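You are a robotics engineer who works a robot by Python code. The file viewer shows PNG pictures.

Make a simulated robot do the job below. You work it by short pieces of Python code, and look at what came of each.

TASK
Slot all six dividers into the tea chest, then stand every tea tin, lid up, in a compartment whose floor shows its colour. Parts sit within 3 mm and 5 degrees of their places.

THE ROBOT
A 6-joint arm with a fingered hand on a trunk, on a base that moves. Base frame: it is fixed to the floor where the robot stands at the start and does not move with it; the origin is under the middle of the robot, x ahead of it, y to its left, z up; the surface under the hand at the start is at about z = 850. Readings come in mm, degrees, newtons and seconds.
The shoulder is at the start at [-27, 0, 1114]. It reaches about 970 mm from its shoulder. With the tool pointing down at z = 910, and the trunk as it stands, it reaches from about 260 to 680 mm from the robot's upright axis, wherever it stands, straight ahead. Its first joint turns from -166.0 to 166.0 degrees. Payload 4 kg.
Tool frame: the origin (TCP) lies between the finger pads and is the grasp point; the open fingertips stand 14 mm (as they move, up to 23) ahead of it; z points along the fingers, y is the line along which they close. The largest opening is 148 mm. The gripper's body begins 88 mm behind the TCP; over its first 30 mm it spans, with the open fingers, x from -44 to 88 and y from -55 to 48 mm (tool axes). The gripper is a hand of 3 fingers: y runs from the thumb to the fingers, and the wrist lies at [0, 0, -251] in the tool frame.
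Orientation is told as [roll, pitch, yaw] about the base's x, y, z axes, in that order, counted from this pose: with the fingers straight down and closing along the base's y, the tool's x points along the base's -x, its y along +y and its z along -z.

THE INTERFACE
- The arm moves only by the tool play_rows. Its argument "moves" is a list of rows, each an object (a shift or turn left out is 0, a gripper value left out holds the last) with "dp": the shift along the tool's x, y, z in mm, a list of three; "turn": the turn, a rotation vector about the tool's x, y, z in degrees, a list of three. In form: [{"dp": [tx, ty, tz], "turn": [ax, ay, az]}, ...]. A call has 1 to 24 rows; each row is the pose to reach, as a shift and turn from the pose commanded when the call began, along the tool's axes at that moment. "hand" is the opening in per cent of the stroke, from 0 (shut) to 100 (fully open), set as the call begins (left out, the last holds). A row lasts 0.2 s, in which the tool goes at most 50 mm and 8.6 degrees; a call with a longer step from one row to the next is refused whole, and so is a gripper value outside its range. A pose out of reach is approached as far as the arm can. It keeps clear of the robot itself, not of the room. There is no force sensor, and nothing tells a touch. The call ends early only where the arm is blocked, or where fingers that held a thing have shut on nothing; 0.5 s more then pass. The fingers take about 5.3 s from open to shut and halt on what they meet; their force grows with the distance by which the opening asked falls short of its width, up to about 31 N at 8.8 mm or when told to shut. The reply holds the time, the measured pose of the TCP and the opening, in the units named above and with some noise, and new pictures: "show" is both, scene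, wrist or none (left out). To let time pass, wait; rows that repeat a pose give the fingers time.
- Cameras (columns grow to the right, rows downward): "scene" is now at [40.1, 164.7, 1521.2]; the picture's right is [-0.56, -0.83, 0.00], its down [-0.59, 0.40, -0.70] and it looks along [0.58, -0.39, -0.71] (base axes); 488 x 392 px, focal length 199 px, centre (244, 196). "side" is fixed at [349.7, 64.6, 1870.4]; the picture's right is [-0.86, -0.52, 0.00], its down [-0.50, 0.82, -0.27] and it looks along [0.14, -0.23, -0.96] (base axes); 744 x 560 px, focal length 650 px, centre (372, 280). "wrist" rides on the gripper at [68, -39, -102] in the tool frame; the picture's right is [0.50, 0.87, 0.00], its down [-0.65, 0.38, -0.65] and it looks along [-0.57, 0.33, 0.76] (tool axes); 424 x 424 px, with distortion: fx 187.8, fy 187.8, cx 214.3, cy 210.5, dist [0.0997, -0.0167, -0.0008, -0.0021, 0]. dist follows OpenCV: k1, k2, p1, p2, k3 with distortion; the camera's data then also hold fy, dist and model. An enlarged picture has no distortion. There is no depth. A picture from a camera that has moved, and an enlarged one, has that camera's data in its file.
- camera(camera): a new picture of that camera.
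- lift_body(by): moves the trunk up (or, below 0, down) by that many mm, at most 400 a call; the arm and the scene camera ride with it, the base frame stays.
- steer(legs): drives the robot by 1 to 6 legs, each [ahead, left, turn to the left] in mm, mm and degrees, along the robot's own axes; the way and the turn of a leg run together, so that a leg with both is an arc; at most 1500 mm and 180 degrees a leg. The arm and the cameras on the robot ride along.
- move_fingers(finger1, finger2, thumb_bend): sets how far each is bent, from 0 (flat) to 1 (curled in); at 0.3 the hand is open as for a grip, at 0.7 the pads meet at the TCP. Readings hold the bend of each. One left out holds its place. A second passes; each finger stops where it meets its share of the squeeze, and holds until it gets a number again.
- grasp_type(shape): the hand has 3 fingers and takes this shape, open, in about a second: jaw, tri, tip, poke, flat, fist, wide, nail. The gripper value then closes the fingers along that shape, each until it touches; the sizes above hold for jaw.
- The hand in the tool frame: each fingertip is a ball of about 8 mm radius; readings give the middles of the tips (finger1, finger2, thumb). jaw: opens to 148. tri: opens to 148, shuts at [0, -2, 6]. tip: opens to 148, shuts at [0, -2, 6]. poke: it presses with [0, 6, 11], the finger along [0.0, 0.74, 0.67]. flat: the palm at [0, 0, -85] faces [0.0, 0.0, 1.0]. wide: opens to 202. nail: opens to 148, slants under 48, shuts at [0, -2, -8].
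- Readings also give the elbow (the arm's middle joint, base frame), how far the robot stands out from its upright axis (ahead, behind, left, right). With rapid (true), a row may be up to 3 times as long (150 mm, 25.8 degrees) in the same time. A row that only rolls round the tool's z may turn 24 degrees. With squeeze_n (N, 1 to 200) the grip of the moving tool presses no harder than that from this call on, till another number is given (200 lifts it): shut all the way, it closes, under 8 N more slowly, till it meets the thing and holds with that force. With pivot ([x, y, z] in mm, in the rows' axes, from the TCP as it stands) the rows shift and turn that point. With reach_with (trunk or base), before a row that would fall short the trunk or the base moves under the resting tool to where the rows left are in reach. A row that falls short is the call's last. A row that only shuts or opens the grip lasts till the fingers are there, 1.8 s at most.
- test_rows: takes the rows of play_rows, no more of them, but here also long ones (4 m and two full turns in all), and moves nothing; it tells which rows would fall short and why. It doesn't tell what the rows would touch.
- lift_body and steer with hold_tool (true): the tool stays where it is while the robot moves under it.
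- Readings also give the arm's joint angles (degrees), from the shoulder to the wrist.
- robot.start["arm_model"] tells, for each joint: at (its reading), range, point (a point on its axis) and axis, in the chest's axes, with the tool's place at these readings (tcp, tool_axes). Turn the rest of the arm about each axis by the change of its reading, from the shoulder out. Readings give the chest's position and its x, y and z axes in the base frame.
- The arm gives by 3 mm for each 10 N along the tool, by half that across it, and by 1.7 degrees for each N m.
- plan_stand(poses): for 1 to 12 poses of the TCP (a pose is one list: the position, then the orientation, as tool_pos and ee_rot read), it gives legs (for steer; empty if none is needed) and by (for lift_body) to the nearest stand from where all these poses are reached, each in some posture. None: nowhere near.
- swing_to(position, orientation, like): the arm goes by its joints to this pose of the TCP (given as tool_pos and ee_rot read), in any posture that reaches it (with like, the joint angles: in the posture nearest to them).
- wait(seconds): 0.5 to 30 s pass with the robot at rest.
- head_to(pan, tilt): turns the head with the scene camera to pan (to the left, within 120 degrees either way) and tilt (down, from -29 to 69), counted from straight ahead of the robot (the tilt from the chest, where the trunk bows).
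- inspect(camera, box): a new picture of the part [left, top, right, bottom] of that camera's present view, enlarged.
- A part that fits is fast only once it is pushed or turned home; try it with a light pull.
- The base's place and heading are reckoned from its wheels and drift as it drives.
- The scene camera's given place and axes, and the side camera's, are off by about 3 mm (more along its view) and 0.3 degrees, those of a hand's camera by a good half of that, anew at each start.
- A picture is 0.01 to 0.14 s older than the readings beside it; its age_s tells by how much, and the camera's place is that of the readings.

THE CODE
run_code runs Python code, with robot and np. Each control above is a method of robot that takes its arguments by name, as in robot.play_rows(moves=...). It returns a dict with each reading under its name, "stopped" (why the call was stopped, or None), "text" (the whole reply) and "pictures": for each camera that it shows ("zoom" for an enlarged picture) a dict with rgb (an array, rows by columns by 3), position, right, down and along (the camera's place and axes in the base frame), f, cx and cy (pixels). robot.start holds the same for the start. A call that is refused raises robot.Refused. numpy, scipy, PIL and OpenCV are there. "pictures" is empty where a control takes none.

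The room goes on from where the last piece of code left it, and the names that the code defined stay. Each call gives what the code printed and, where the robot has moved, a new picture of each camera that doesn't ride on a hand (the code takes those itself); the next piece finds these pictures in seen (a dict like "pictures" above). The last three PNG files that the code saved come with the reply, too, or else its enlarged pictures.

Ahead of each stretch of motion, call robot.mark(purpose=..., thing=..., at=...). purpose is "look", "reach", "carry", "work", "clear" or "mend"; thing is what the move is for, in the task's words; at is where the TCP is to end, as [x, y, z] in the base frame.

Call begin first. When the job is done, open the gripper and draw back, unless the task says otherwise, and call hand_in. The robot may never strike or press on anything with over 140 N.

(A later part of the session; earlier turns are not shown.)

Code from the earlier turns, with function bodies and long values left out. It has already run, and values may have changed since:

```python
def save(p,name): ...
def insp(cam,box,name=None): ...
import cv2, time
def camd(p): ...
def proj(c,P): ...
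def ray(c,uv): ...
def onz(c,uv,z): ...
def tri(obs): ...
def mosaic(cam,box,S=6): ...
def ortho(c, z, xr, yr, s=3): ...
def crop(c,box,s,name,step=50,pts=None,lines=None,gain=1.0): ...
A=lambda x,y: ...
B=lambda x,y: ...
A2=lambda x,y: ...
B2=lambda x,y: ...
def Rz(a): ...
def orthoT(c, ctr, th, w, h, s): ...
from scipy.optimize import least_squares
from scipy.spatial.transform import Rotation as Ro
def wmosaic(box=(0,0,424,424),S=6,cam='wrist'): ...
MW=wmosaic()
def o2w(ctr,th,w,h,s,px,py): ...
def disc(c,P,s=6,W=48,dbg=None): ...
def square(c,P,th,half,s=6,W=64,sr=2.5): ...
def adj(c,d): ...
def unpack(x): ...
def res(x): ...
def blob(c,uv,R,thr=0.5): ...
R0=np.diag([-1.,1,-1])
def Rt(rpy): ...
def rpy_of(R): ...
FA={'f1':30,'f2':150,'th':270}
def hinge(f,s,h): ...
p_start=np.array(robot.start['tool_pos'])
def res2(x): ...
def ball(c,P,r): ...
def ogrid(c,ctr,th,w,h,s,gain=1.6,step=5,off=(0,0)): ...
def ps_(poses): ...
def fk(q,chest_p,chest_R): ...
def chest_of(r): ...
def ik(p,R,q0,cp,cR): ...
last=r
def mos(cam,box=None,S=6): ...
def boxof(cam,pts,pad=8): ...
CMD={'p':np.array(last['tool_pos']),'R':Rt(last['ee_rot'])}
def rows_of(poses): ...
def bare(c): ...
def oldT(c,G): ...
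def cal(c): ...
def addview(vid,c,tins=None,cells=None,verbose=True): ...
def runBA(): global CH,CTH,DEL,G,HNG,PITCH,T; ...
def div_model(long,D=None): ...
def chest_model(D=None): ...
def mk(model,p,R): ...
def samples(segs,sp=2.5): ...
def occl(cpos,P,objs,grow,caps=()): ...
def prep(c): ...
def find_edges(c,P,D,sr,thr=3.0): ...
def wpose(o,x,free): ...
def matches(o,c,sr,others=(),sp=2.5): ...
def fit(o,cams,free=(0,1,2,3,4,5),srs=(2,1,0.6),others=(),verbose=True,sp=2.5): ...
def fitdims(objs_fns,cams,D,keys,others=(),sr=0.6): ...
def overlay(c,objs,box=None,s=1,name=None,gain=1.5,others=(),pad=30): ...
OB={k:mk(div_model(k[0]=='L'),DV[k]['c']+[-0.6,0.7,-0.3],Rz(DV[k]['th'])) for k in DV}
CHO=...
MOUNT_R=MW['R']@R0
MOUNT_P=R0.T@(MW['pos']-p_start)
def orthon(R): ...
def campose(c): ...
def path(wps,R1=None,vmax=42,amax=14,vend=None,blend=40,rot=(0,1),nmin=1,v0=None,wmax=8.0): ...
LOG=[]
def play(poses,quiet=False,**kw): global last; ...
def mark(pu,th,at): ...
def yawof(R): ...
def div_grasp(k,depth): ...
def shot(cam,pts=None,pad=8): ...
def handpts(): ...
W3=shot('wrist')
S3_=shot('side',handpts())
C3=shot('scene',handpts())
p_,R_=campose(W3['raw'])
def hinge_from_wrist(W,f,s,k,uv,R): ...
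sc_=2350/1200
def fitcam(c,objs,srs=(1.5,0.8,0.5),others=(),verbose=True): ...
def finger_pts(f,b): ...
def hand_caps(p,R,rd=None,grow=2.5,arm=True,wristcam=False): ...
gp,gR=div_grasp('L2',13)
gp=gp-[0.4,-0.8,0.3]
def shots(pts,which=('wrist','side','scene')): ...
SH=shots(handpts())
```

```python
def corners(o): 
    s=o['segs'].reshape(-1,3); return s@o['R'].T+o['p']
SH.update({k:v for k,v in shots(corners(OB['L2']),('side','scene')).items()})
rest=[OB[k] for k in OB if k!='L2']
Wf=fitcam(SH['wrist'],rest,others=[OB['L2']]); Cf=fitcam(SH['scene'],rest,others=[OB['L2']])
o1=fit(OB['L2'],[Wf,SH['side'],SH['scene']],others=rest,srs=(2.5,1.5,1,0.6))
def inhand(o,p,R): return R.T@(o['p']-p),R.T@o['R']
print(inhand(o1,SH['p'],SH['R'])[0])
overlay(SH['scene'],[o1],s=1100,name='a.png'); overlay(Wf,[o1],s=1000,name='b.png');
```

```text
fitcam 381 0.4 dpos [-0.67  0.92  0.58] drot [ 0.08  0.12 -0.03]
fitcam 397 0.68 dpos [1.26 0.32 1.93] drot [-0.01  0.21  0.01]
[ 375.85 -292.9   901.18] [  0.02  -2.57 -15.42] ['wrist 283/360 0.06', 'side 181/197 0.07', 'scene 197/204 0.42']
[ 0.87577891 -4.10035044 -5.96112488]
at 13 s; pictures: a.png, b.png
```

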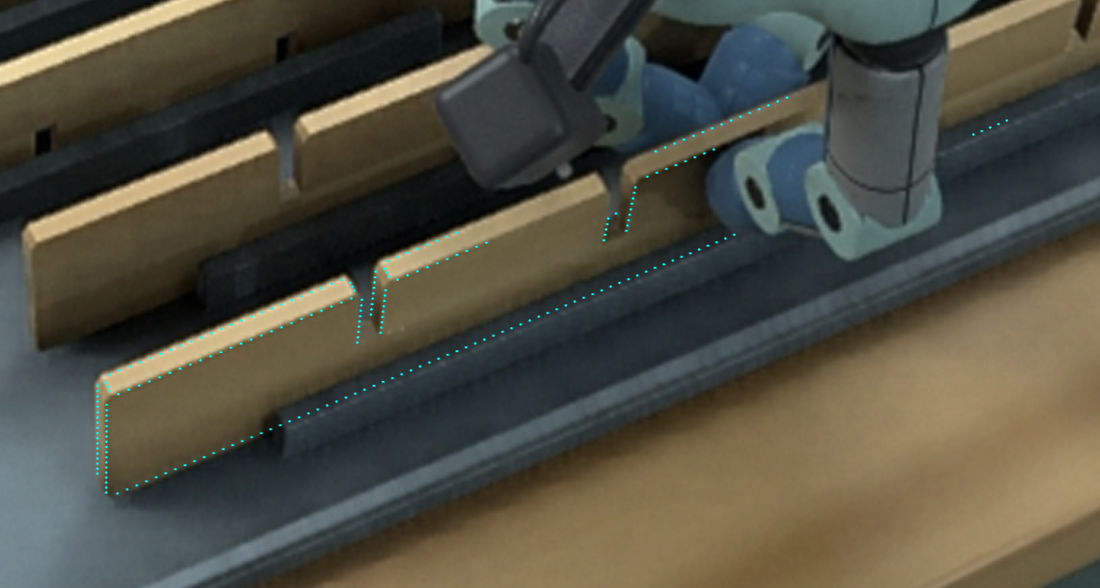

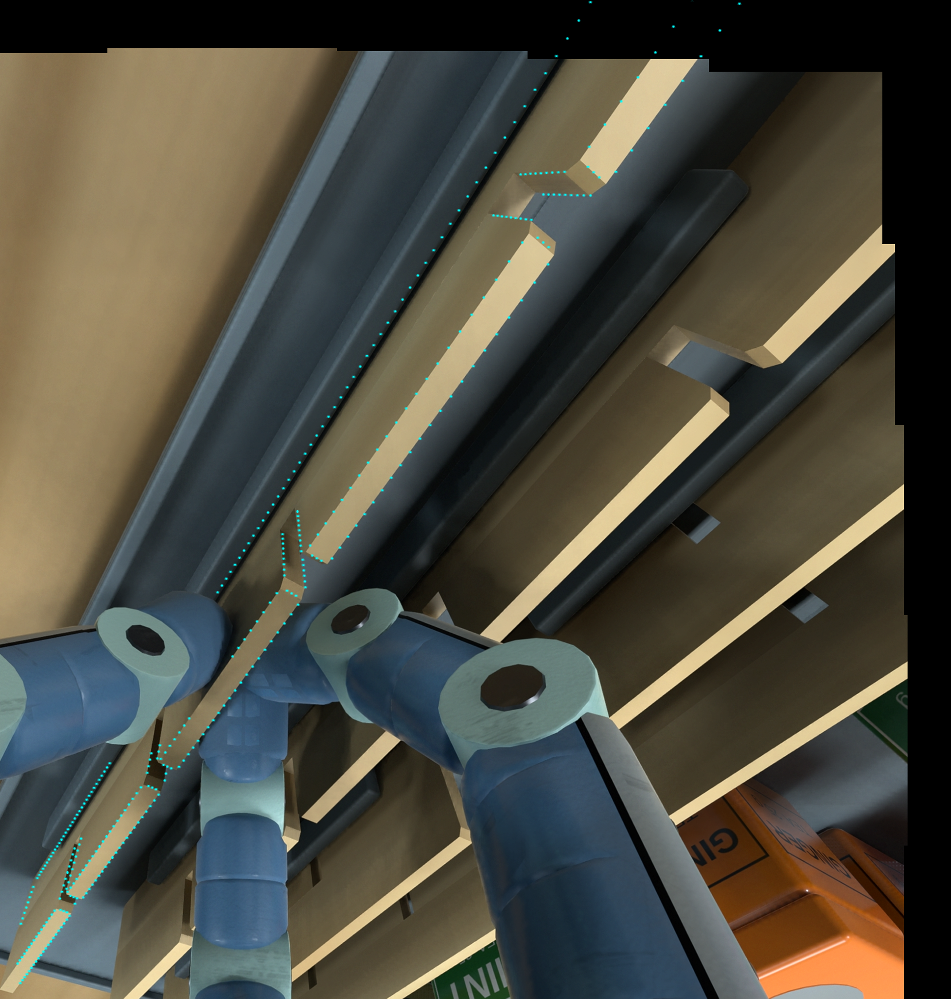

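```python
def slot_pose(kind,idx,dz=0):
    if kind=='L': return CHO['p']+CHO['R']@np.array([idx,0,40+dz]),CHO['R']
    return CHO['p']+CHO['R']@np.array([0,idx,40+dz]),CHO['R']@Rz(np.pi/2)
def tool_for(ih,P,Rd):
    R=Rd@ih[1].T; return P-R@ih[0],R
IH=inhand(o1,SH['p'],SH['R'])
IH=(IH[0],SH['R'].T@Rz(np.radians(-15.42)))
tp,tR=tool_for(IH,*slot_pose('L',26.5,52)); print(tp,rpy_of(tR))
mark('carry','long divider',tool_for(IH,*slot_pose('L',26.5,0))[0])
p0=CMD['p'].copy()
play(path([[p0[0],p0[1],990],[tp[0],tp[1],990],tp],tR,blend=[(40,60),(60,35)],rot=(0.2,0.9),v0=(15,12),vmax=40,amax=10))
def held(o,SH): 
    o=dict(o); o['p']=SH['p']+SH['R']@IH[0]; o['R']=SH['R']@IH[1]; return o
def chestpts(): return [CHO['p']+CHO['R']@np.array([a*92,b*145,z]) for a in(-1,1) for b in(-1,1) for z in (0,100)]
SH=shots(chestpts()); h=held(OB['L2'],SH); print(SH['p'].round(2),rpy_of(SH['R']).round(2))
overlay(SH['wrist'],[h,CHO],s=1100,name='a.png'); overlay(SH['side'],[h,CHO],s=1000,name='b.png'); overlay(SH['scene'],[h,CHO],s=1100,name='c.png');
```

```text
[648.4025207   12.2008158  947.58999802] [  -0.1771103    -0.19810639 -105.17961005]
t 17.1 n 17 [650.3, 13.0, 946.4] [0.0, -0.1, -105.1] err [ 1.9  0.8 -1.2] open 4.8 [0.71, 0.71, 0.68] [[6.2, 5.1, 3.8], [-3.9, 4.4, 3.9], [-0.1, -8.8, 5.4]] chest [20.7, -105.4, 1119.5]
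[649.46  11.01 946.74] [   0.01   -0.19 -105.12]
at 17 s; pictures: scene, side, a.png, b.png, c.png
```

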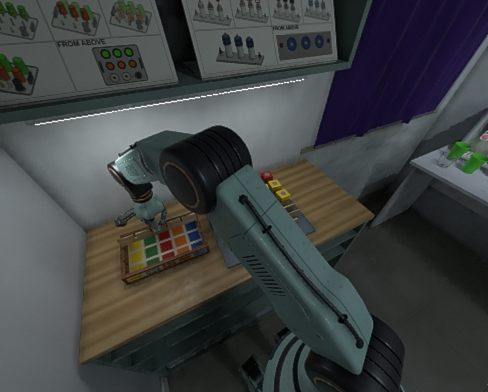

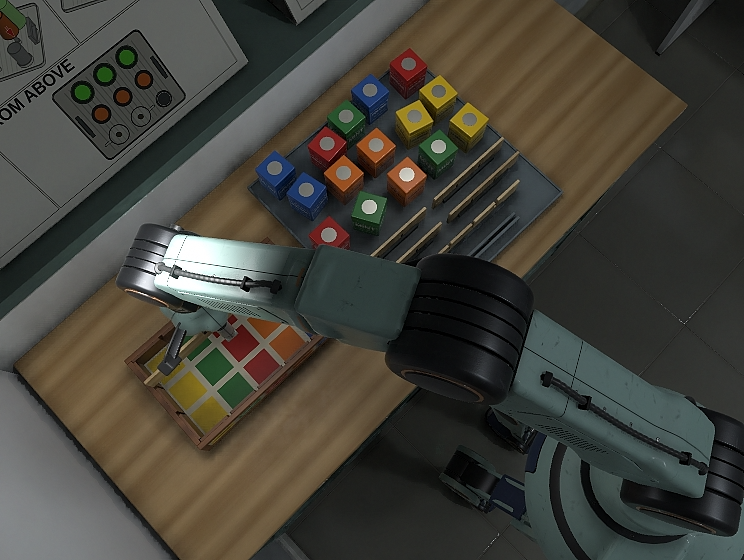

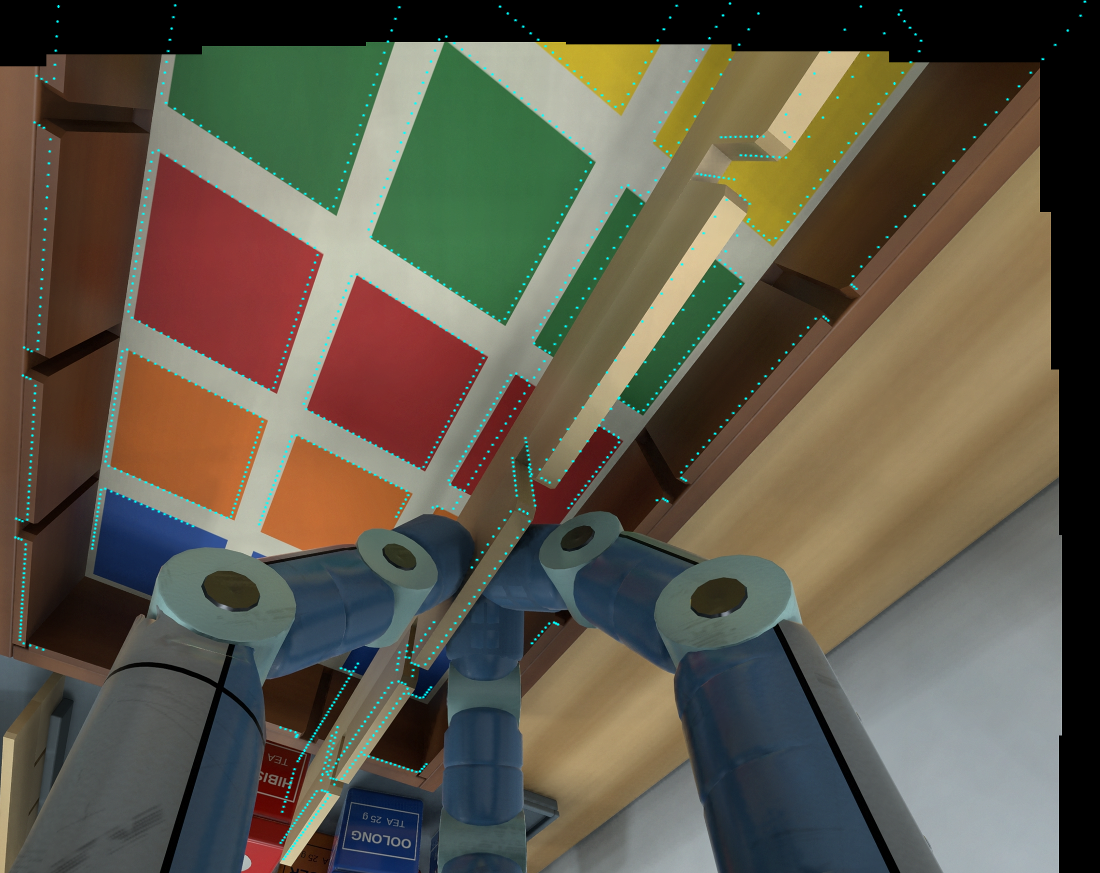

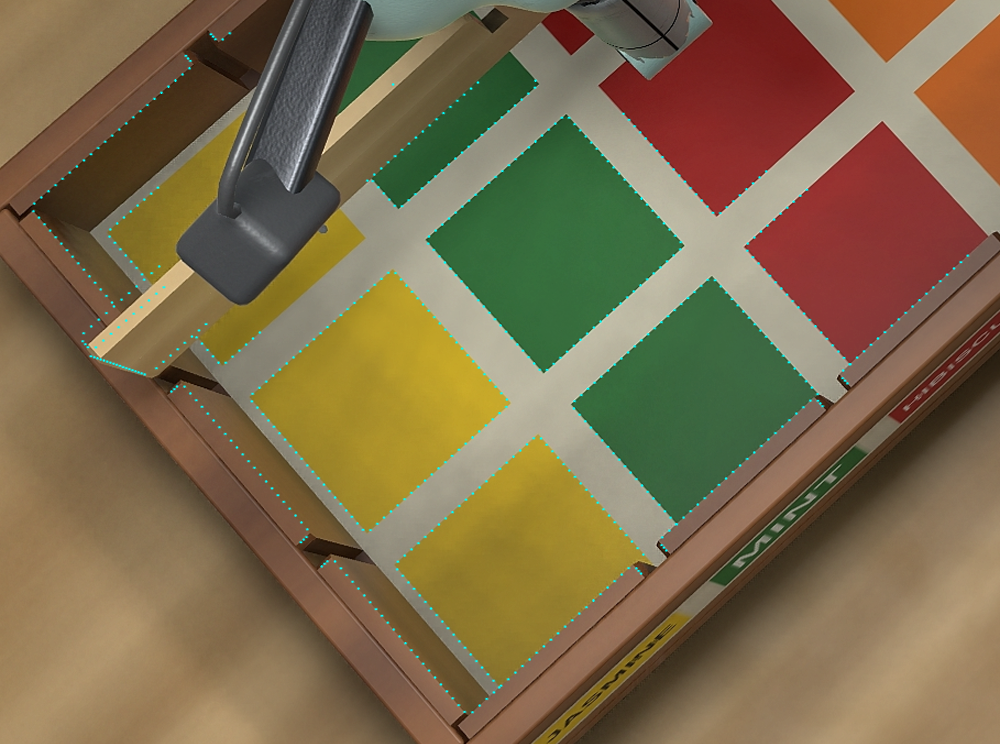

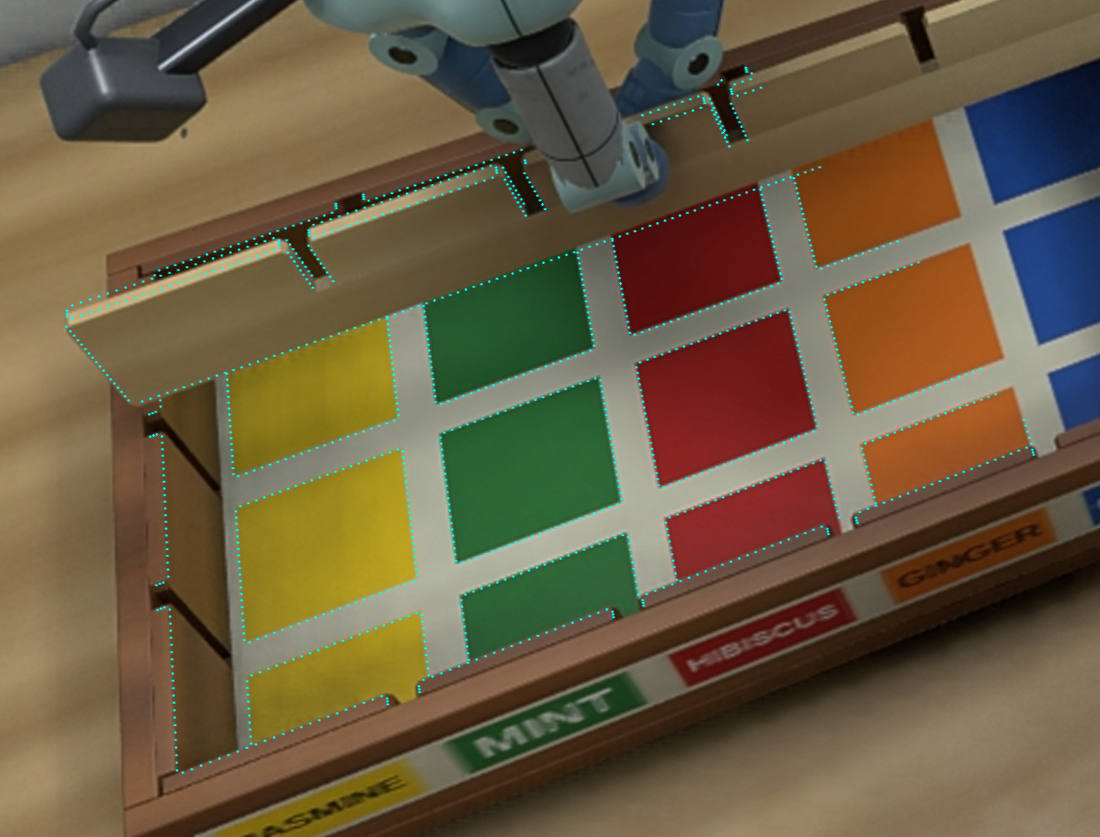

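```python
def shots(pts,which=('wrist','side','scene')):
    out={}; time.sleep(0.6); p,R=campose(camd(robot.camera(camera='wrist')['pictures']['wrist']))
    for n in which:
        c=shot(n,None if n=='wrist' else pts); c['caps']=hand_caps(p,R,wristcam=n=='wrist',arm=n=='side'); out[n]=c
    out['p'],out['R']=p,R
    return out
SH['scene']['caps']=hand_caps(SH['p'],SH['R'],arm=False)
PLACED=[]
def rel(o,P,Rd):
    e=o['boxes'][:,1,1].max(); f=lambda q:((o['p']+o['R']@np.array(q))-P)@Rd
    print('  bottom +end',f([0,e,-40]).round(2)-[0,round(e,2),-40],' -end',f([0,-e,-40]).round(2)+[0,round(e,2),40],' top mid',f([0,0,0]).round(2),' rot',Ro.from_matrix(Rd.T@o['R']).as_rotvec(degrees=True).round(2))
def measure(h,SH,srs=(3,2,1,0.6)):
    cams=[]
    for n in ('wrist','side','scene'):
        if n in SH:
            SH[n+'f']=fitcam(SH[n],[CHO],srs=(3,1.5,0.6) if n=='wrist' else (1.5,0.6),others=[h]+PLACED) if n!='side' else SH[n]; cams.append(SH[n+'f'])
    return fit(h,cams,others=[CHO]+PLACED,srs=srs)
h=measure(h,SH); rel(h,*slot_pose('L',26.5))
for cs_ in (['wristf'],['sidef','scenef']): rel(fit(h,[SH[n] for n in cs_],others=[CHO],srs=(0.8,0.6),verbose=False),*slot_pose('L',26.5))
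overlay(SH['scenef'],[h,CHO],s=1300,name='a.png');
```

```text
fitcam 658 0.41 dpos [-0.65  0.72  0.84] drot [ 0.02  0.13 -0.03]
fitcam 1029 0.28 dpos [-0.99 -1.45  0.27] drot [ 0.1  -0.02  0.02]
[645.72  12.56 953.05] [ -0.04  -1.68 -13.79] ['wrist 298/371 0.02', 'side 55/55 0.03', 'scene 397/408 0.09']
  bottom +end [-0.35 -1.28 51.42]  -end [ 5.49 -1.22 51.59]  top mid [ 1.39 -1.25 51.48]  rot [-0.02 -1.68  1.25]
  bottom +end [-0.26 -1.3  51.03]  -end [ 5.45 -1.23 51.78]  top mid [ 1.4  -1.18 51.38]  rot [-0.14 -1.7   1.23]
  bottom +end [-0.41 -1.37 51.57]  -end [ 5.33 -1.3  51.69]  top mid [ 1.36 -1.34 51.61]  rot [-0.01 -1.57  1.23]
at 17 s; pictures: a.png
```

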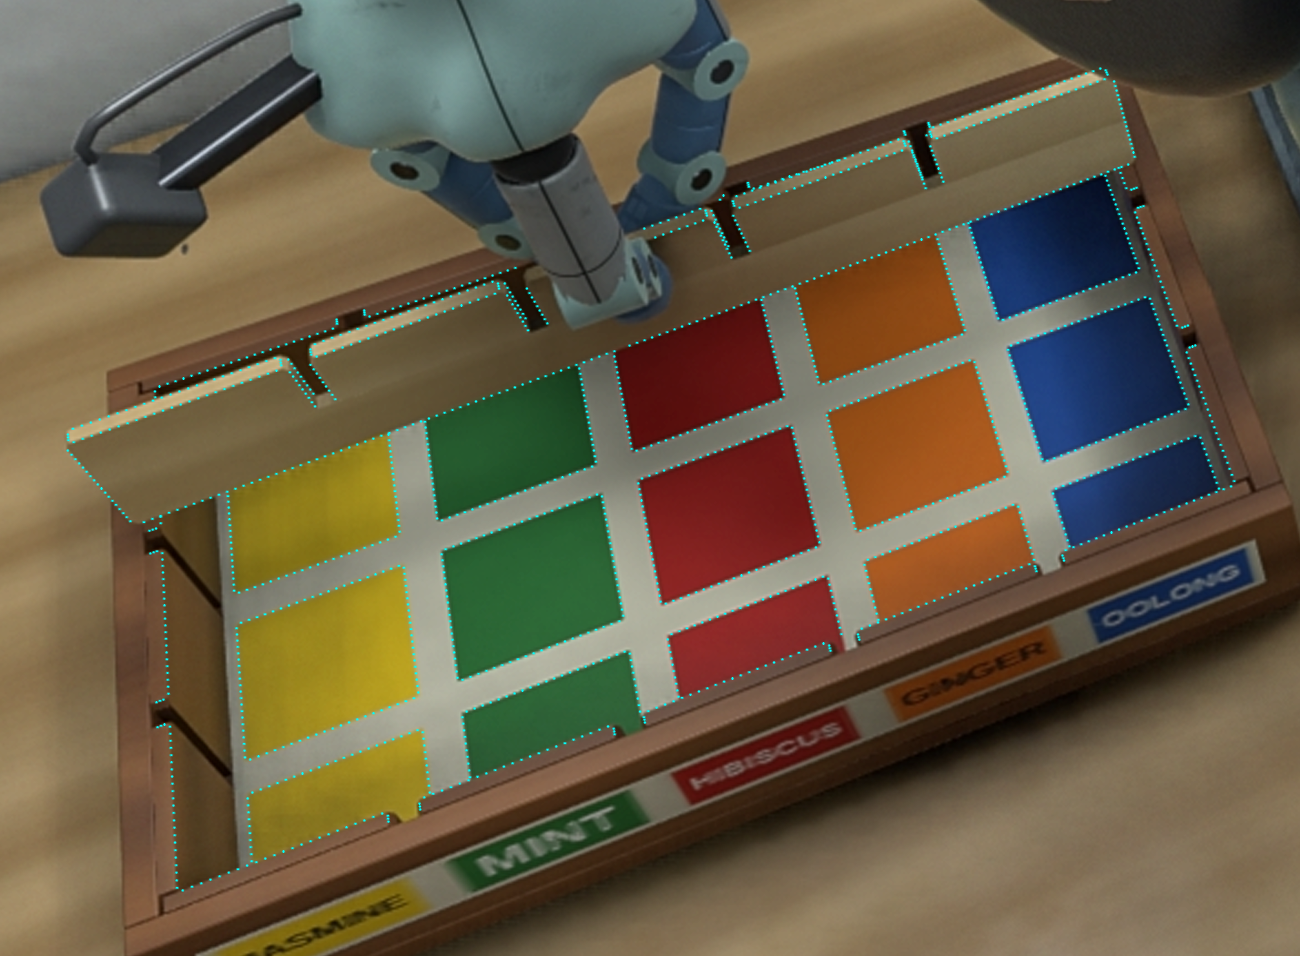

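```python
def goal(h,P,Rd):
    D=orthon(Rd@h['R'].T); return P+D@(CMD['p']-h['p']),orthon(D@CMD['R'])
def lin(p,R,n):
    rv=Ro.from_matrix(R@CMD['R'].T).as_rotvec()
    return [(CMD['p']+(p-CMD['p'])*t,Ro.from_rotvec(rv*t).as_matrix()@CMD['R']) for t in np.linspace(0,1,n+1)[1:]]
def remeasure(slot,srs=(2,1,0.6)):
    global SH,h,IH
    IH=inhand(h,SH['p'],SH['R']); SH=shots(chestpts()); h0=held(h,SH); h=measure(h0,SH,srs); rel(h,*slot)
    print('  tool err',(SH['p']-CMD['p']).round(2),Ro.from_matrix(SH['R']@CMD['R'].T).as_rotvec(degrees=True).round(2),'slip',((h['p']-h0['p'])@slot[1]).round(2),Ro.from_matrix(h0['R'].T@h['R']).as_rotvec(degrees=True).round(2))
    overlay(SH['scenef'],[h],s=1100,name='a.png',others=[CHO]+PLACED,pad=70)
SL=slot_pose('L',26.5)
play(lin(*goal(h,*slot_pose('L',26.5,42.5)),3))
remeasure(SL)
```

```text
t 18.0 n 3 [647.9, 12.2, 937.2] [-1.8, 0.0, -106.2] err [ 0.7 -1.6 -1.3] open 4.8 [0.71, 0.71, 0.68] [[6.2, 5.1, 3.8], [-3.9, 4.4, 3.9], [-0.1, -8.8, 5.4]] chest [21.0, -105.4, 1119.5]
fitcam 580 0.42 dpos [-0.04 -1.02 -0.05] drot [-0.06 -0.01 -0.16]
fitcam 981 0.26 dpos [-1.08 -1.19  0.16] drot [ 0.08 -0.03  0.02]
[644.36  14.03 943.83] [  0.12  -0.08 -14.81] ['wrist 302/372 0.03', 'side 57/57 0.05', 'scene 387/396 0.11']
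  bottom +end [-0.78 -0.11 42.55]  -end [ 0.3  -0.1  41.99]  top mid [-0.3  -0.19 42.27]  rot [ 0.12 -0.08  0.23]
  tool err [ 0.02  0.66 -0.32] [ 0.11 -0.16  0.42] slip [ 1.13 -1.69 -0.81] [-0.03 -0.15 -0.12]
at 18 s; pictures: scene, side, a.png
```

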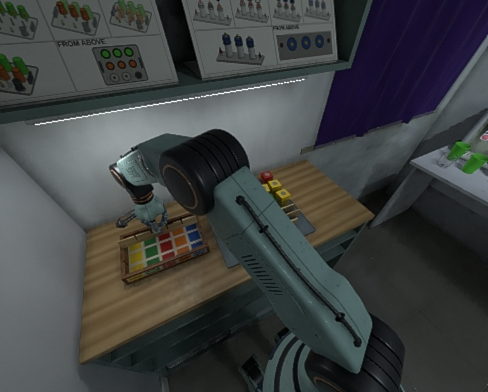

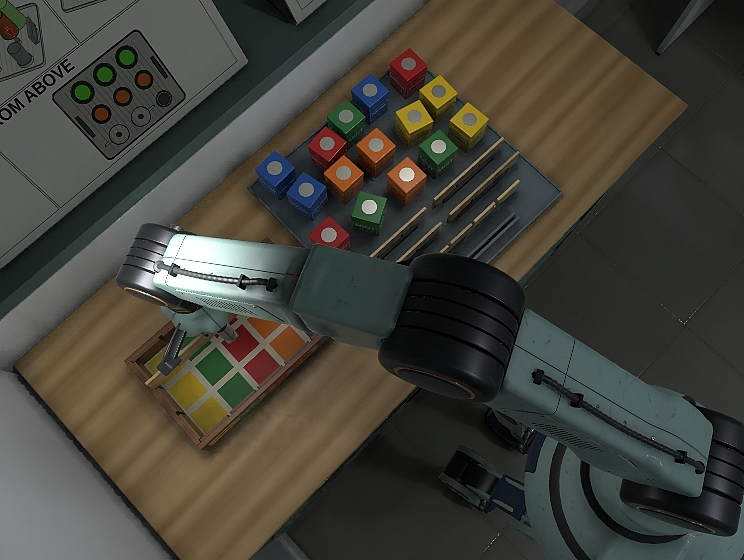

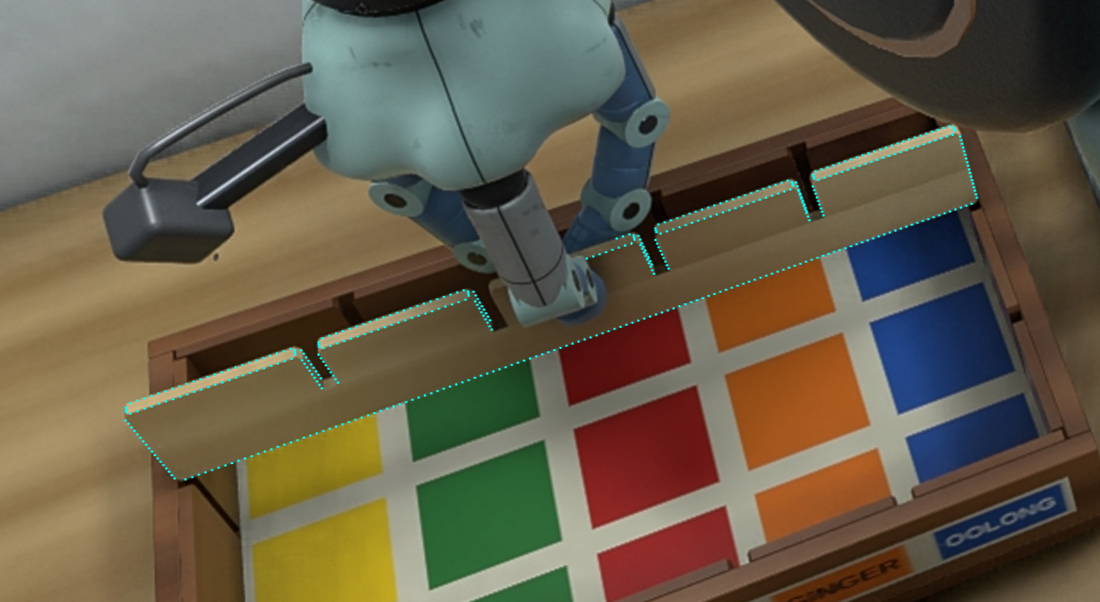

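```python
def nowpose(): return campose(camd(robot.camera(camera='wrist')['pictures']['wrist']))
for i in range(4):
    p,R=nowpose(); print((p-CMD['p']).round(2),Ro.from_matrix(R@CMD['R'].T).as_rotvec(degrees=True).round(2)); time.sleep(0.3)
remeasure(SL)
```

```text
[ 0.02  0.66 -0.32] [ 0.11 -0.16  0.42]
[ 0.02  0.66 -0.32] [ 0.11 -0.16  0.42]
[ 0.02  0.66 -0.32] [ 0.11 -0.16  0.42]
[ 0.02  0.66 -0.32] [ 0.11 -0.16  0.42]
fitcam 626 0.44 dpos [-0.05 -1.07 -0.06] drot [-0.05 -0.01 -0.17]
fitcam 981 0.26 dpos [-1.07 -1.19  0.15] drot [ 0.08 -0.03  0.02]
[644.34  14.02 943.83] [  0.12  -0.09 -14.82] ['wrist 303/372 0.02', 'side 57/57 0.04', 'scene 386/396 0.11']
  bottom +end [-0.78 -0.12 42.55]  -end [ 0.27 -0.11 41.99]  top mid [-0.32 -0.2  42.27]  rot [ 0.12 -0.09  0.22]
  tool err [ 0.02  0.66 -0.32] [ 0.11 -0.16  0.42] slip [-0.02 -0.01 -0.  ] [ 0.   -0.   -0.01]
at 18 s; pictures: a.png
```

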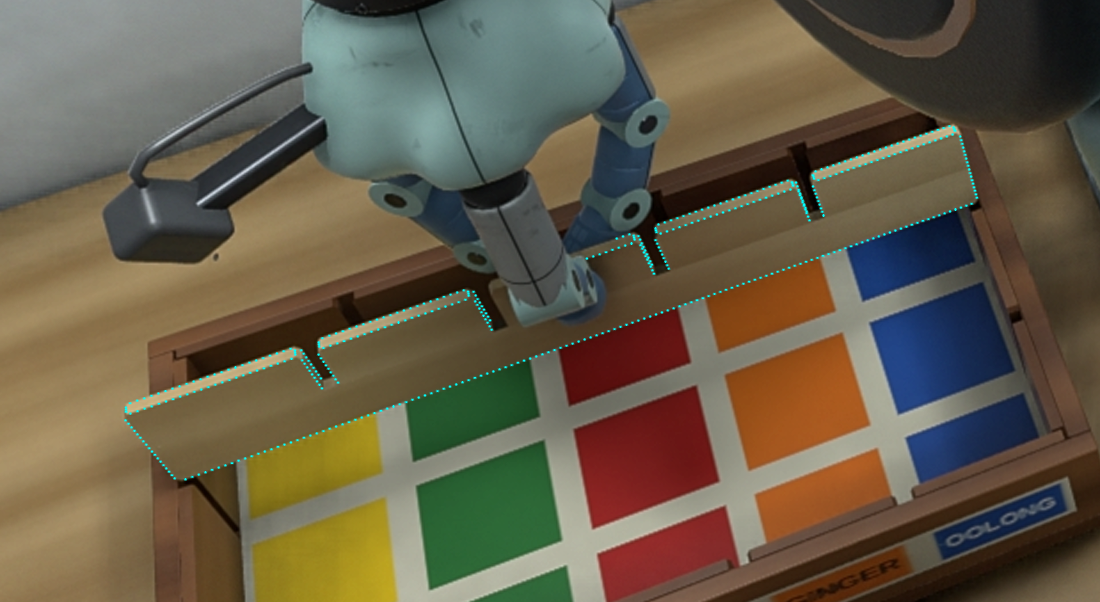

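```python
play(lin(*goal(h,*slot_pose('L',26.5,35)),4))
remeasure(SL)
```

```text
t 19.1 n 4 [647.5, 12.2, 929.1] [-1.8, -0.4, -106.4] err [-0.1 -1.6 -2.2] open 4.8 [0.71, 0.71, 0.68] [[6.2, 5.1, 3.8], [-3.9, 4.4, 3.9], [-0.1, -8.8, 5.4]] chest [20.9, -105.4, 1119.5]
fitcam 609 0.44 dpos [-0.44 -0.53  1.1 ] drot [-0.09  0.07 -0.07]
fitcam 956 0.25 dpos [-1.09 -1.1   0.11] drot [ 0.07 -0.04  0.02]
[644.95  13.71 936.9 ] [ -0.1    0.05 -15.08] ['wrist 298/366 0.02', 'side 55/55 0.06', 'scene 387/392 0.11']
  bottom +end [ 0.41 -0.42 35.1 ]  -end [ 0.22 -0.42 35.57]  top mid [ 0.35 -0.35 35.34]  rot [-0.1   0.05 -0.04]
  tool err [ 0.66 -0.28 -1.15] [ 0.03 -0.16  0.18] slip [-0.5   0.37  1.16] [-0.02  0.07  0.2 ]
at 19 s; pictures: scene, side, a.png
```

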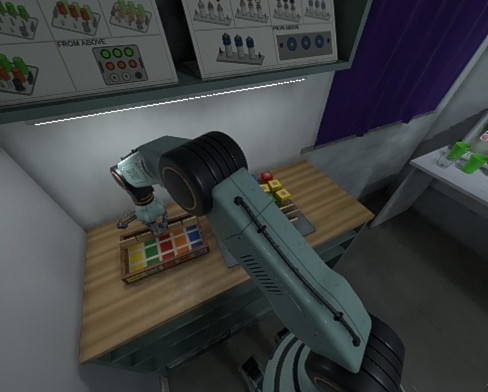

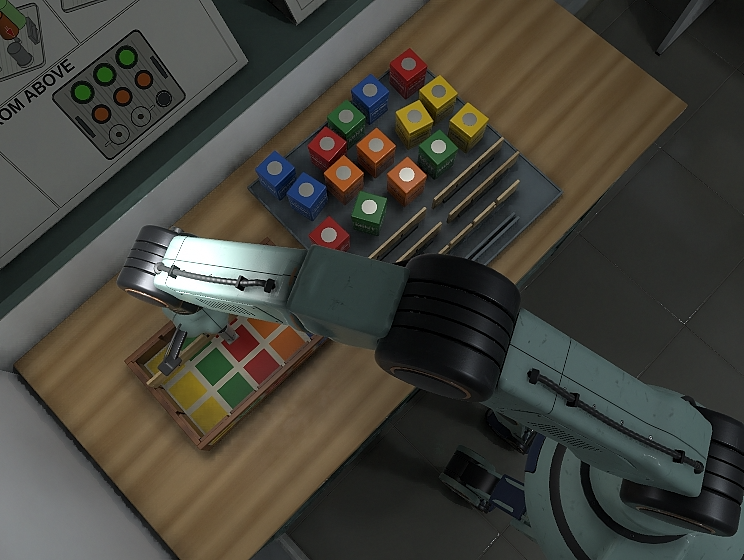

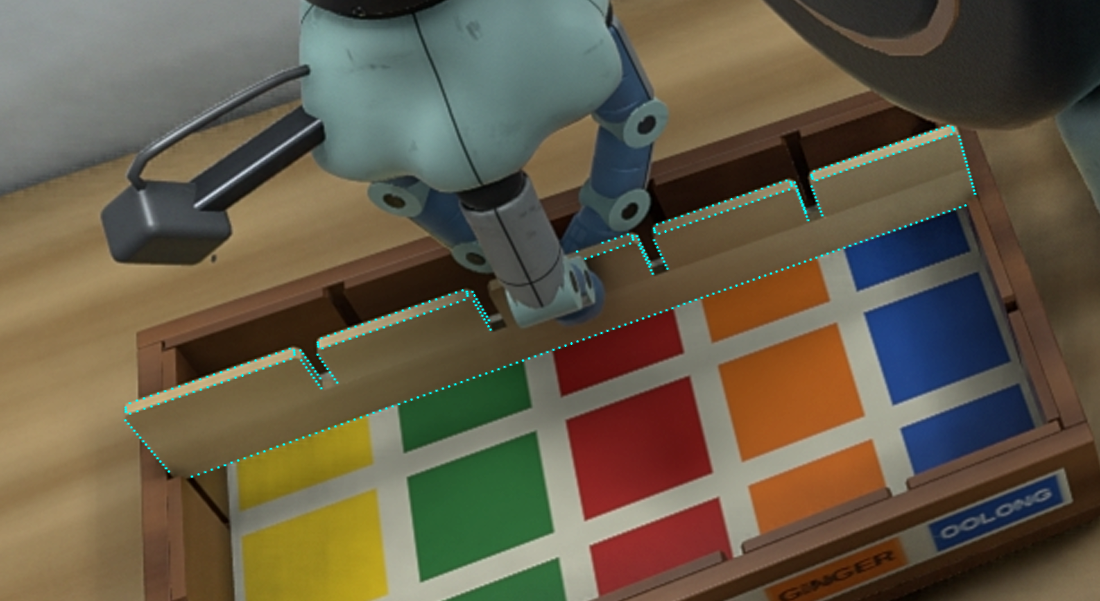

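```python
p,R=goal(h,*slot_pose('L',26.5,-0.7))
play(path([p],R,vmax=7,amax=4))
remeasure(SL)
def chk_chest():
    c=fit(CHO,[SH['side']],free=(0,1,5),others=[h]+PLACED,srs=(1.5,0.6),verbose=False); print('chest moved',((c['p']-CHO['p'])@CHO['R']).round(2),round(yawof(c['R'])-yawof(CHO['R']),3),c['info']); return c
chk_chest();
```

```text
t 20.9 n 7 [649.4, 13.2, 895.1] [-1.8, -0.4, -106.4] err [ 2.1 -1.1 -0.1] open 4.8 [0.71, 0.71, 0.68] [[6.2, 5.1, 3.8], [-3.9, 4.4, 3.9], [-0.1, -8.8, 5.4]] chest [20.7, -105.4, 1119.5]
fitcam 543 0.47 dpos [0.04 0.49 0.4 ] drot [ 0.    0.12 -0.08]
fitcam 859 0.22 dpos [-1.36 -1.03 -0.05] drot [ 0.07 -0.06  0.02]
[645.32  14.34 901.55] [  0.07  -0.03 -14.98] ['wrist 282/337 0.02', 'side 37/37 0.04', 'scene 347/350 0.07']
  bottom +end [0.43 0.4  0.15]  -end [ 0.72  0.4  -0.17]  top mid [ 0.55  0.36 -0.01]  rot [ 0.07 -0.03  0.06]
  tool err [ 0.98 -1.31  0.33] [-0.16 -0.13  0.15] slip [-0.02  1.24 -0.8 ] [ 0.26 -0.02  0.09]
chest moved [-0.01 -0.09  0.  ] -0.019 ['side 438/438 0.05']
at 21 s; pictures: scene, side, a.png
```

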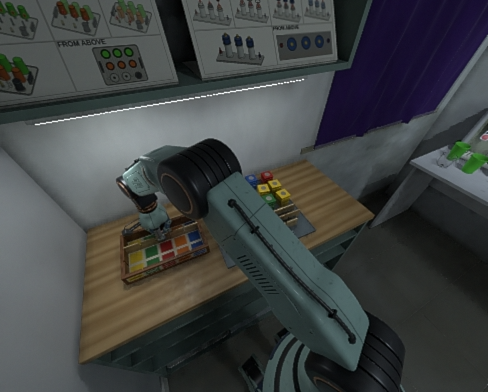

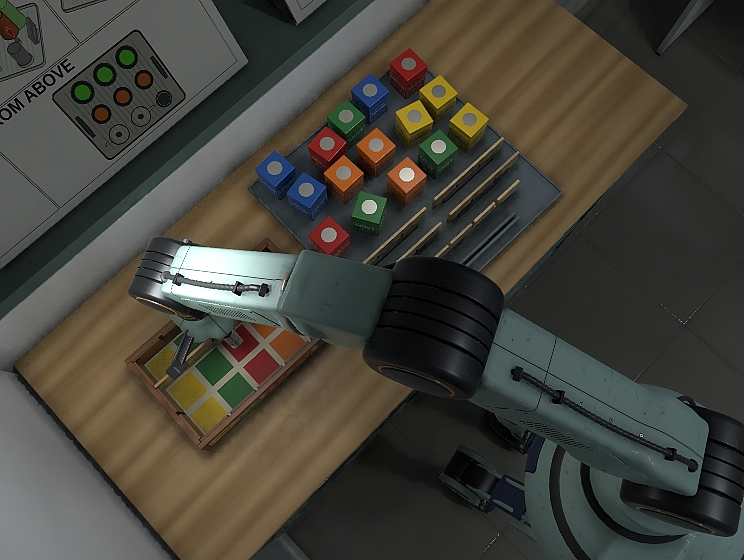

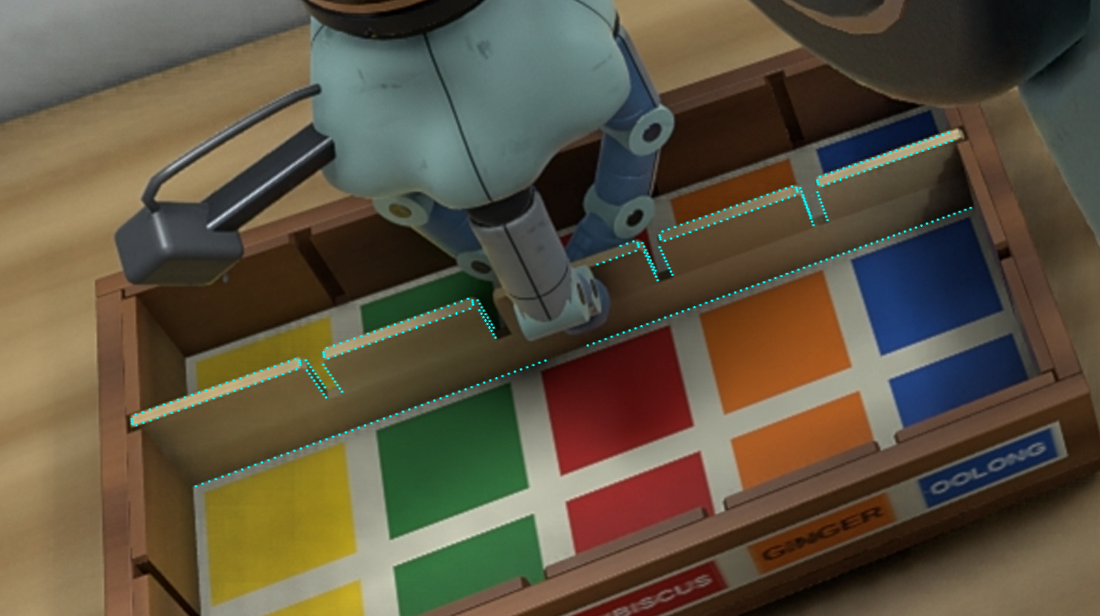

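```python
PLACED.append(h); del OB['L2']
def release_and_reach(k,thing,prev,depth=13,hand=17,hover=35,zc=975):
    global gp,gR
    mark('clear',prev,CMD['p']+[0,0,50]); play([(CMD['p'],CMD['R'])],hand=hand)
    gp,gR=div_grasp(k,depth); mark('reach',thing,gp); p0=CMD['p'].copy()
    play(path([[p0[0],p0[1],zc],[gp[0],gp[1],zc],gp+[0,0,hover]],gR,blend=[(45,60),(60,40)],rot=(0.12,0.92),vmax=42,amax=12))
def pre_grasp(k):
    global SH
    SH=shots(None,('wrist',)); Wf=fitcam(SH['wrist'],list(OB.values()),srs=(2.5,1.2,0.6))
    D=orthon(Wf['R'].T@SH['wrist']['R']); pt=Wf['pos']+D@(SH['p']-SH['wrist']['pos']); Rr=D@SH['R']
    err=pt-CMD['p']; print('true err',err.round(2),Ro.from_matrix(Rr@CMD['R'].T).as_rotvec(degrees=True).round(2))
    overlay(Wf,list(OB.values()),box=[400,100,2200,1800],s=700,name='a.png'); return err
release_and_reach('L1','long divider','long divider'); err=pre_grasp('L1')
```

```text
t 22.1 n 1 [649.4, 13.2, 895.1] [-1.8, -0.4, -106.4] err [ 2.1 -1.1 -0.1] open 25.1 [0.63, 0.64, 0.63] [[16.9, 9.8, 5.3], [-16.5, 9.9, 5.7], [0.6, -20.7, 5.8]] chest [20.8, -105.4, 1119.5]
t 25.5 n 15 [414.4, -303.5, 927.7] [0.2, 0.2, -105.3] err [ 1.4  0.2 -1.9] open 24.9 [0.63, 0.63, 0.63] [[18.4, 10.5, 6.2], [-16.5, 9.9, 5.7], [0.6, -20.7, 5.8]] chest [21.0, -105.5, 1119.5]
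fitcam 656 0.28 dpos [ 0.21 -0.22  1.29] drot [-0.02  0.26 -0.13]
true err [ 0.48 -0.56  0.35] [0.14 0.09 0.11]
at 25 s; pictures: scene, side, a.png
```

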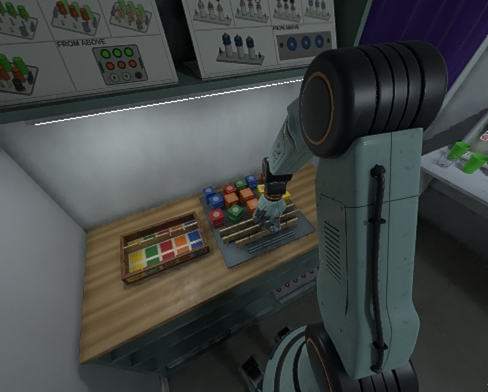

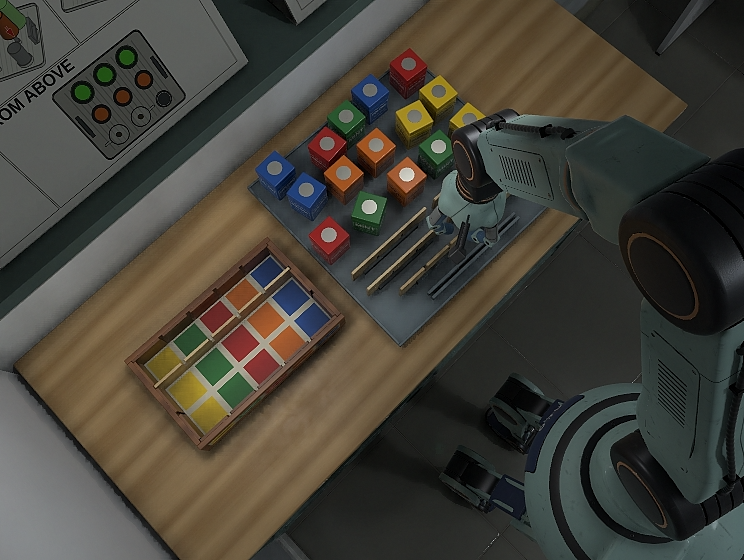

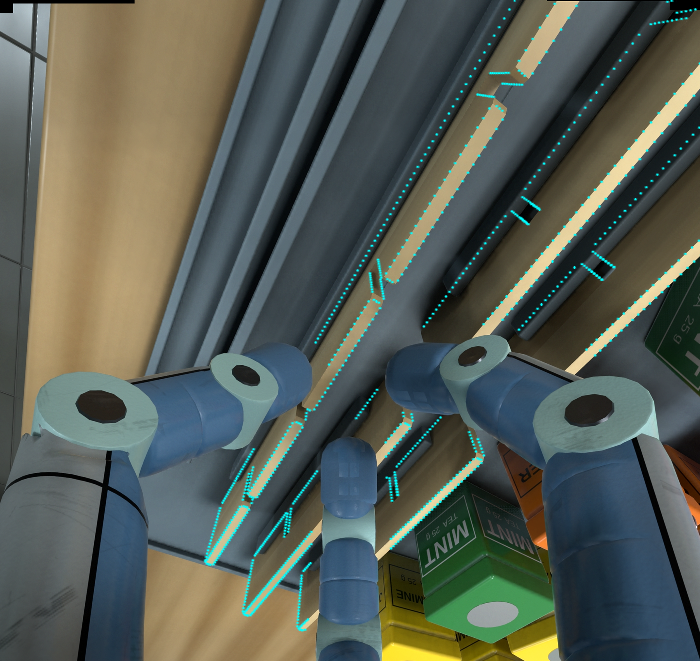

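```python
def close_and_measure(k,sq=20):
    global SH,IH,h
    play([(CMD['p'],CMD['R'])],hand=0,squeeze_n=sq)
    SH=shots(None,('wrist',)); rest=[OB[j] for j in OB if j!=k]
    h=fit(OB[k],[SH['wrist']],others=rest,srs=(3,2,1,0.6)); IH=inhand(h,SH['p'],SH['R']); print('in hand',IH[0].round(2))
    assert 2<last['opening']<9 and np.linalg.norm(h['p']-OB[k]['p'])<5
def carry_div(k,slot,thing,zc=990,dz=50,ihR=None):
    global SH,h,IH,SL
    SL=slot_pose(*slot)
    tp,tR=tool_for((IH[0],IH[1] if ihR is None else ihR),*slot_pose(*slot,dz)); print(tp.round(1),rpy_of(tR).round(1))
    mark('carry',thing,tp-[0,0,dz]); p0=CMD['p'].copy()
    play(path([[p0[0],p0[1],zc],[tp[0],tp[1],zc],tp],tR,blend=[(40,60),(60,35)],rot=(0.2,0.9),v0=(15,12),vmax=40,amax=10,vend=(8,5)))
    remeasure(SL,srs=(3,3,2,1,0.6))
IH_L2=inhand(PLACED[0],np.array([648.3,13,895.5]),Rt([-1.8,-0.3,-106.4]))
play(path([gp-err*0.7],gR,amax=8))
close_and_measure('L1')
carry_div('L1',('L',-26.5),'long divider',ihR=CMD['R'].T@Rz(np.radians(-15.42+0.5))@Ro.from_rotvec([0,-1.5,0],degrees=True).as_matrix())
```

```text
t 26.5 n 4 [413.7, -303.3, 895.3] [0.2, 0.1, -105.3] err [1.  0.  0.9] open 24.9 [0.63, 0.63, 0.63] [[18.4, 10.5, 6.2], [-16.5, 9.9, 5.7], [0.6, -20.7, 5.8]] chest [20.9, -105.4, 1119.5]
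t 28.2 n 1 [413.2, -303.2, 894.8] [0.2, 0.1, -105.3] err [0.5 0.1 0.4] open 4.0 [0.71, 0.71, 0.69] [[4.1, 4.3, 5.1], [-6.2, 4.7, 3.6], [0.3, -9.2, 4.5]] chest [20.7, -105.4, 1119.5]
[ 411.19 -304.26  899.2 ] [ -0.13   5.09 -15.38] ['wrist 251/348 0.06']
in hand [-1.28 -2.69 -3.7 ]
[596.4  28.4 947.8] [  -1.5   -0.  -105.6]
t 32.2 n 18 [598.5, 26.6, 949.6] [-1.2, -0.2, -105.5] err [ 2.1 -1.8  1.8] open 4.0 [0.71, 0.71, 0.69] [[4.1, 4.3, 5.1], [-6.2, 4.7, 3.6], [0.3, -9.2, 4.5]] chest [20.8, -105.4, 1119.5]
fitcam 530 0.39 dpos [-0.28 -0.49  0.5 ] drot [ 0.2   0.08 -0.05]
fitcam 687 0.19 dpos [-1.09 -0.88  0.38] drot [ 0.06 -0.02  0.01]
[595.36  26.43 953.47] [ -0.37  -0.06 -15.57] ['wrist 274/346 0.02', 'side 44/44 0.05', 'scene 377/390 0.08']
  bottom +end [ 3.43 -1.2  51.05]  -end [ 0.99 -1.18 52.76]  top mid [ 2.17 -0.93 51.9 ]  rot [-0.37 -0.06 -0.52]
  tool err [ 2.52 -1.41  1.58] [-0.41 -0.05  0.17] slip [-0.63 -0.24  0.32] [ 0.29 -6.57 -0.06]
at 32 s; pictures: scene, side, a.png
```

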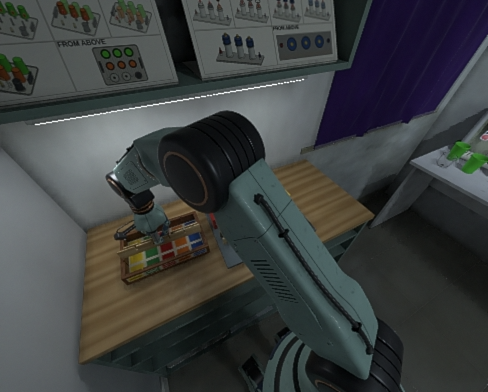

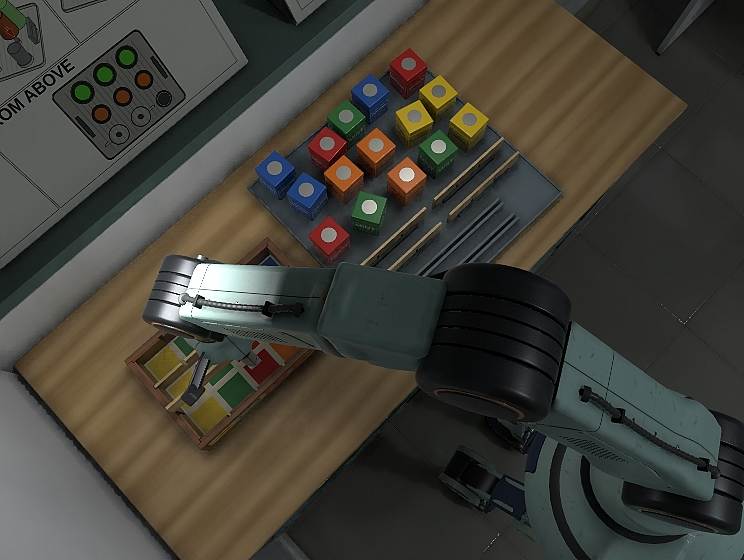

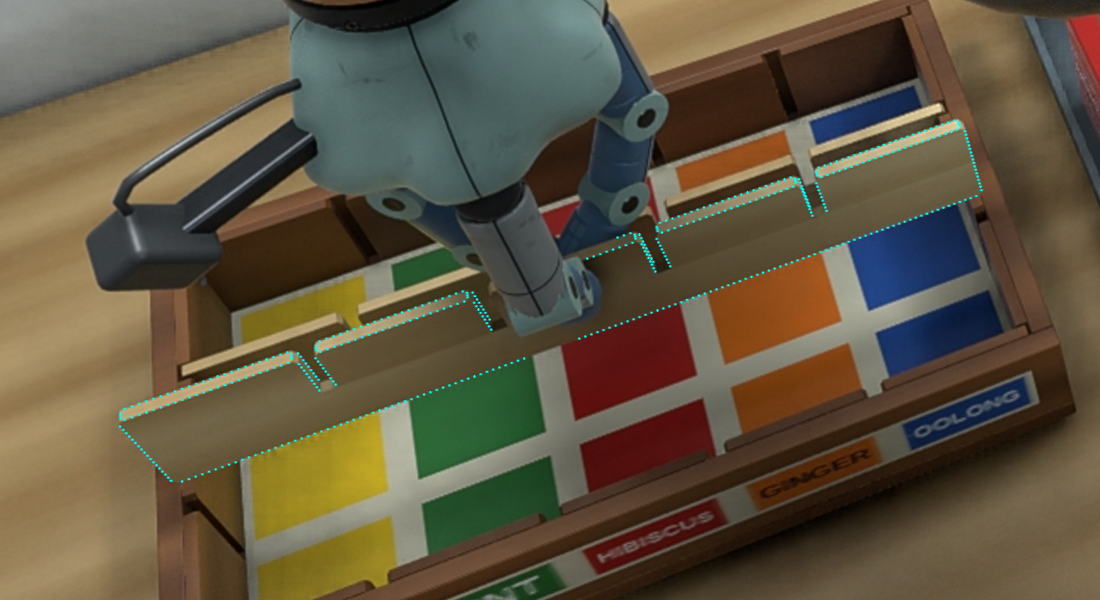

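```python
p,R=goal(h,*slot_pose('L',-26.5,43.2)); p=p+[0.6,-0.3,0.3]
play(lin(p,R,3)); remeasure(SL)
```

```text
t 33.2 n 3 [596.0, 28.5, 940.0] [-1.6, 0.3, -105.0] err [ 0.9 -1.1  0.6] open 4.0 [0.71, 0.71, 0.69] [[4.1, 4.3, 5.1], [-6.2, 4.7, 3.6], [0.3, -9.2, 4.5]] chest [20.8, -105.3, 1119.5]
fitcam 492 0.33 dpos [0.75 0.93 1.9 ] drot [ 0.08  0.21 -0.17]
fitcam 629 0.21 dpos [-1.03 -0.93  0.38] drot [ 0.06 -0.02  0.01]
[592.47  28.02 944.06] [  0.19   0.14 -15.11] ['wrist 295/360 0.02', 'side 46/48 0.02', 'scene 381/387 0.08']
  bottom +end [-0.99 -0.01 42.95]  -end [-1.3  -0.01 42.05]  top mid [-1.04 -0.15 42.5 ]  rot [ 0.19  0.14 -0.07]
  tool err [ 0.21 -2.15 -0.92] [-0.   -0.1   0.24] slip [0.34 1.34 1.5 ] [-0.21  0.08 -0.14]
at 33 s; pictures: scene, side, a.png
```

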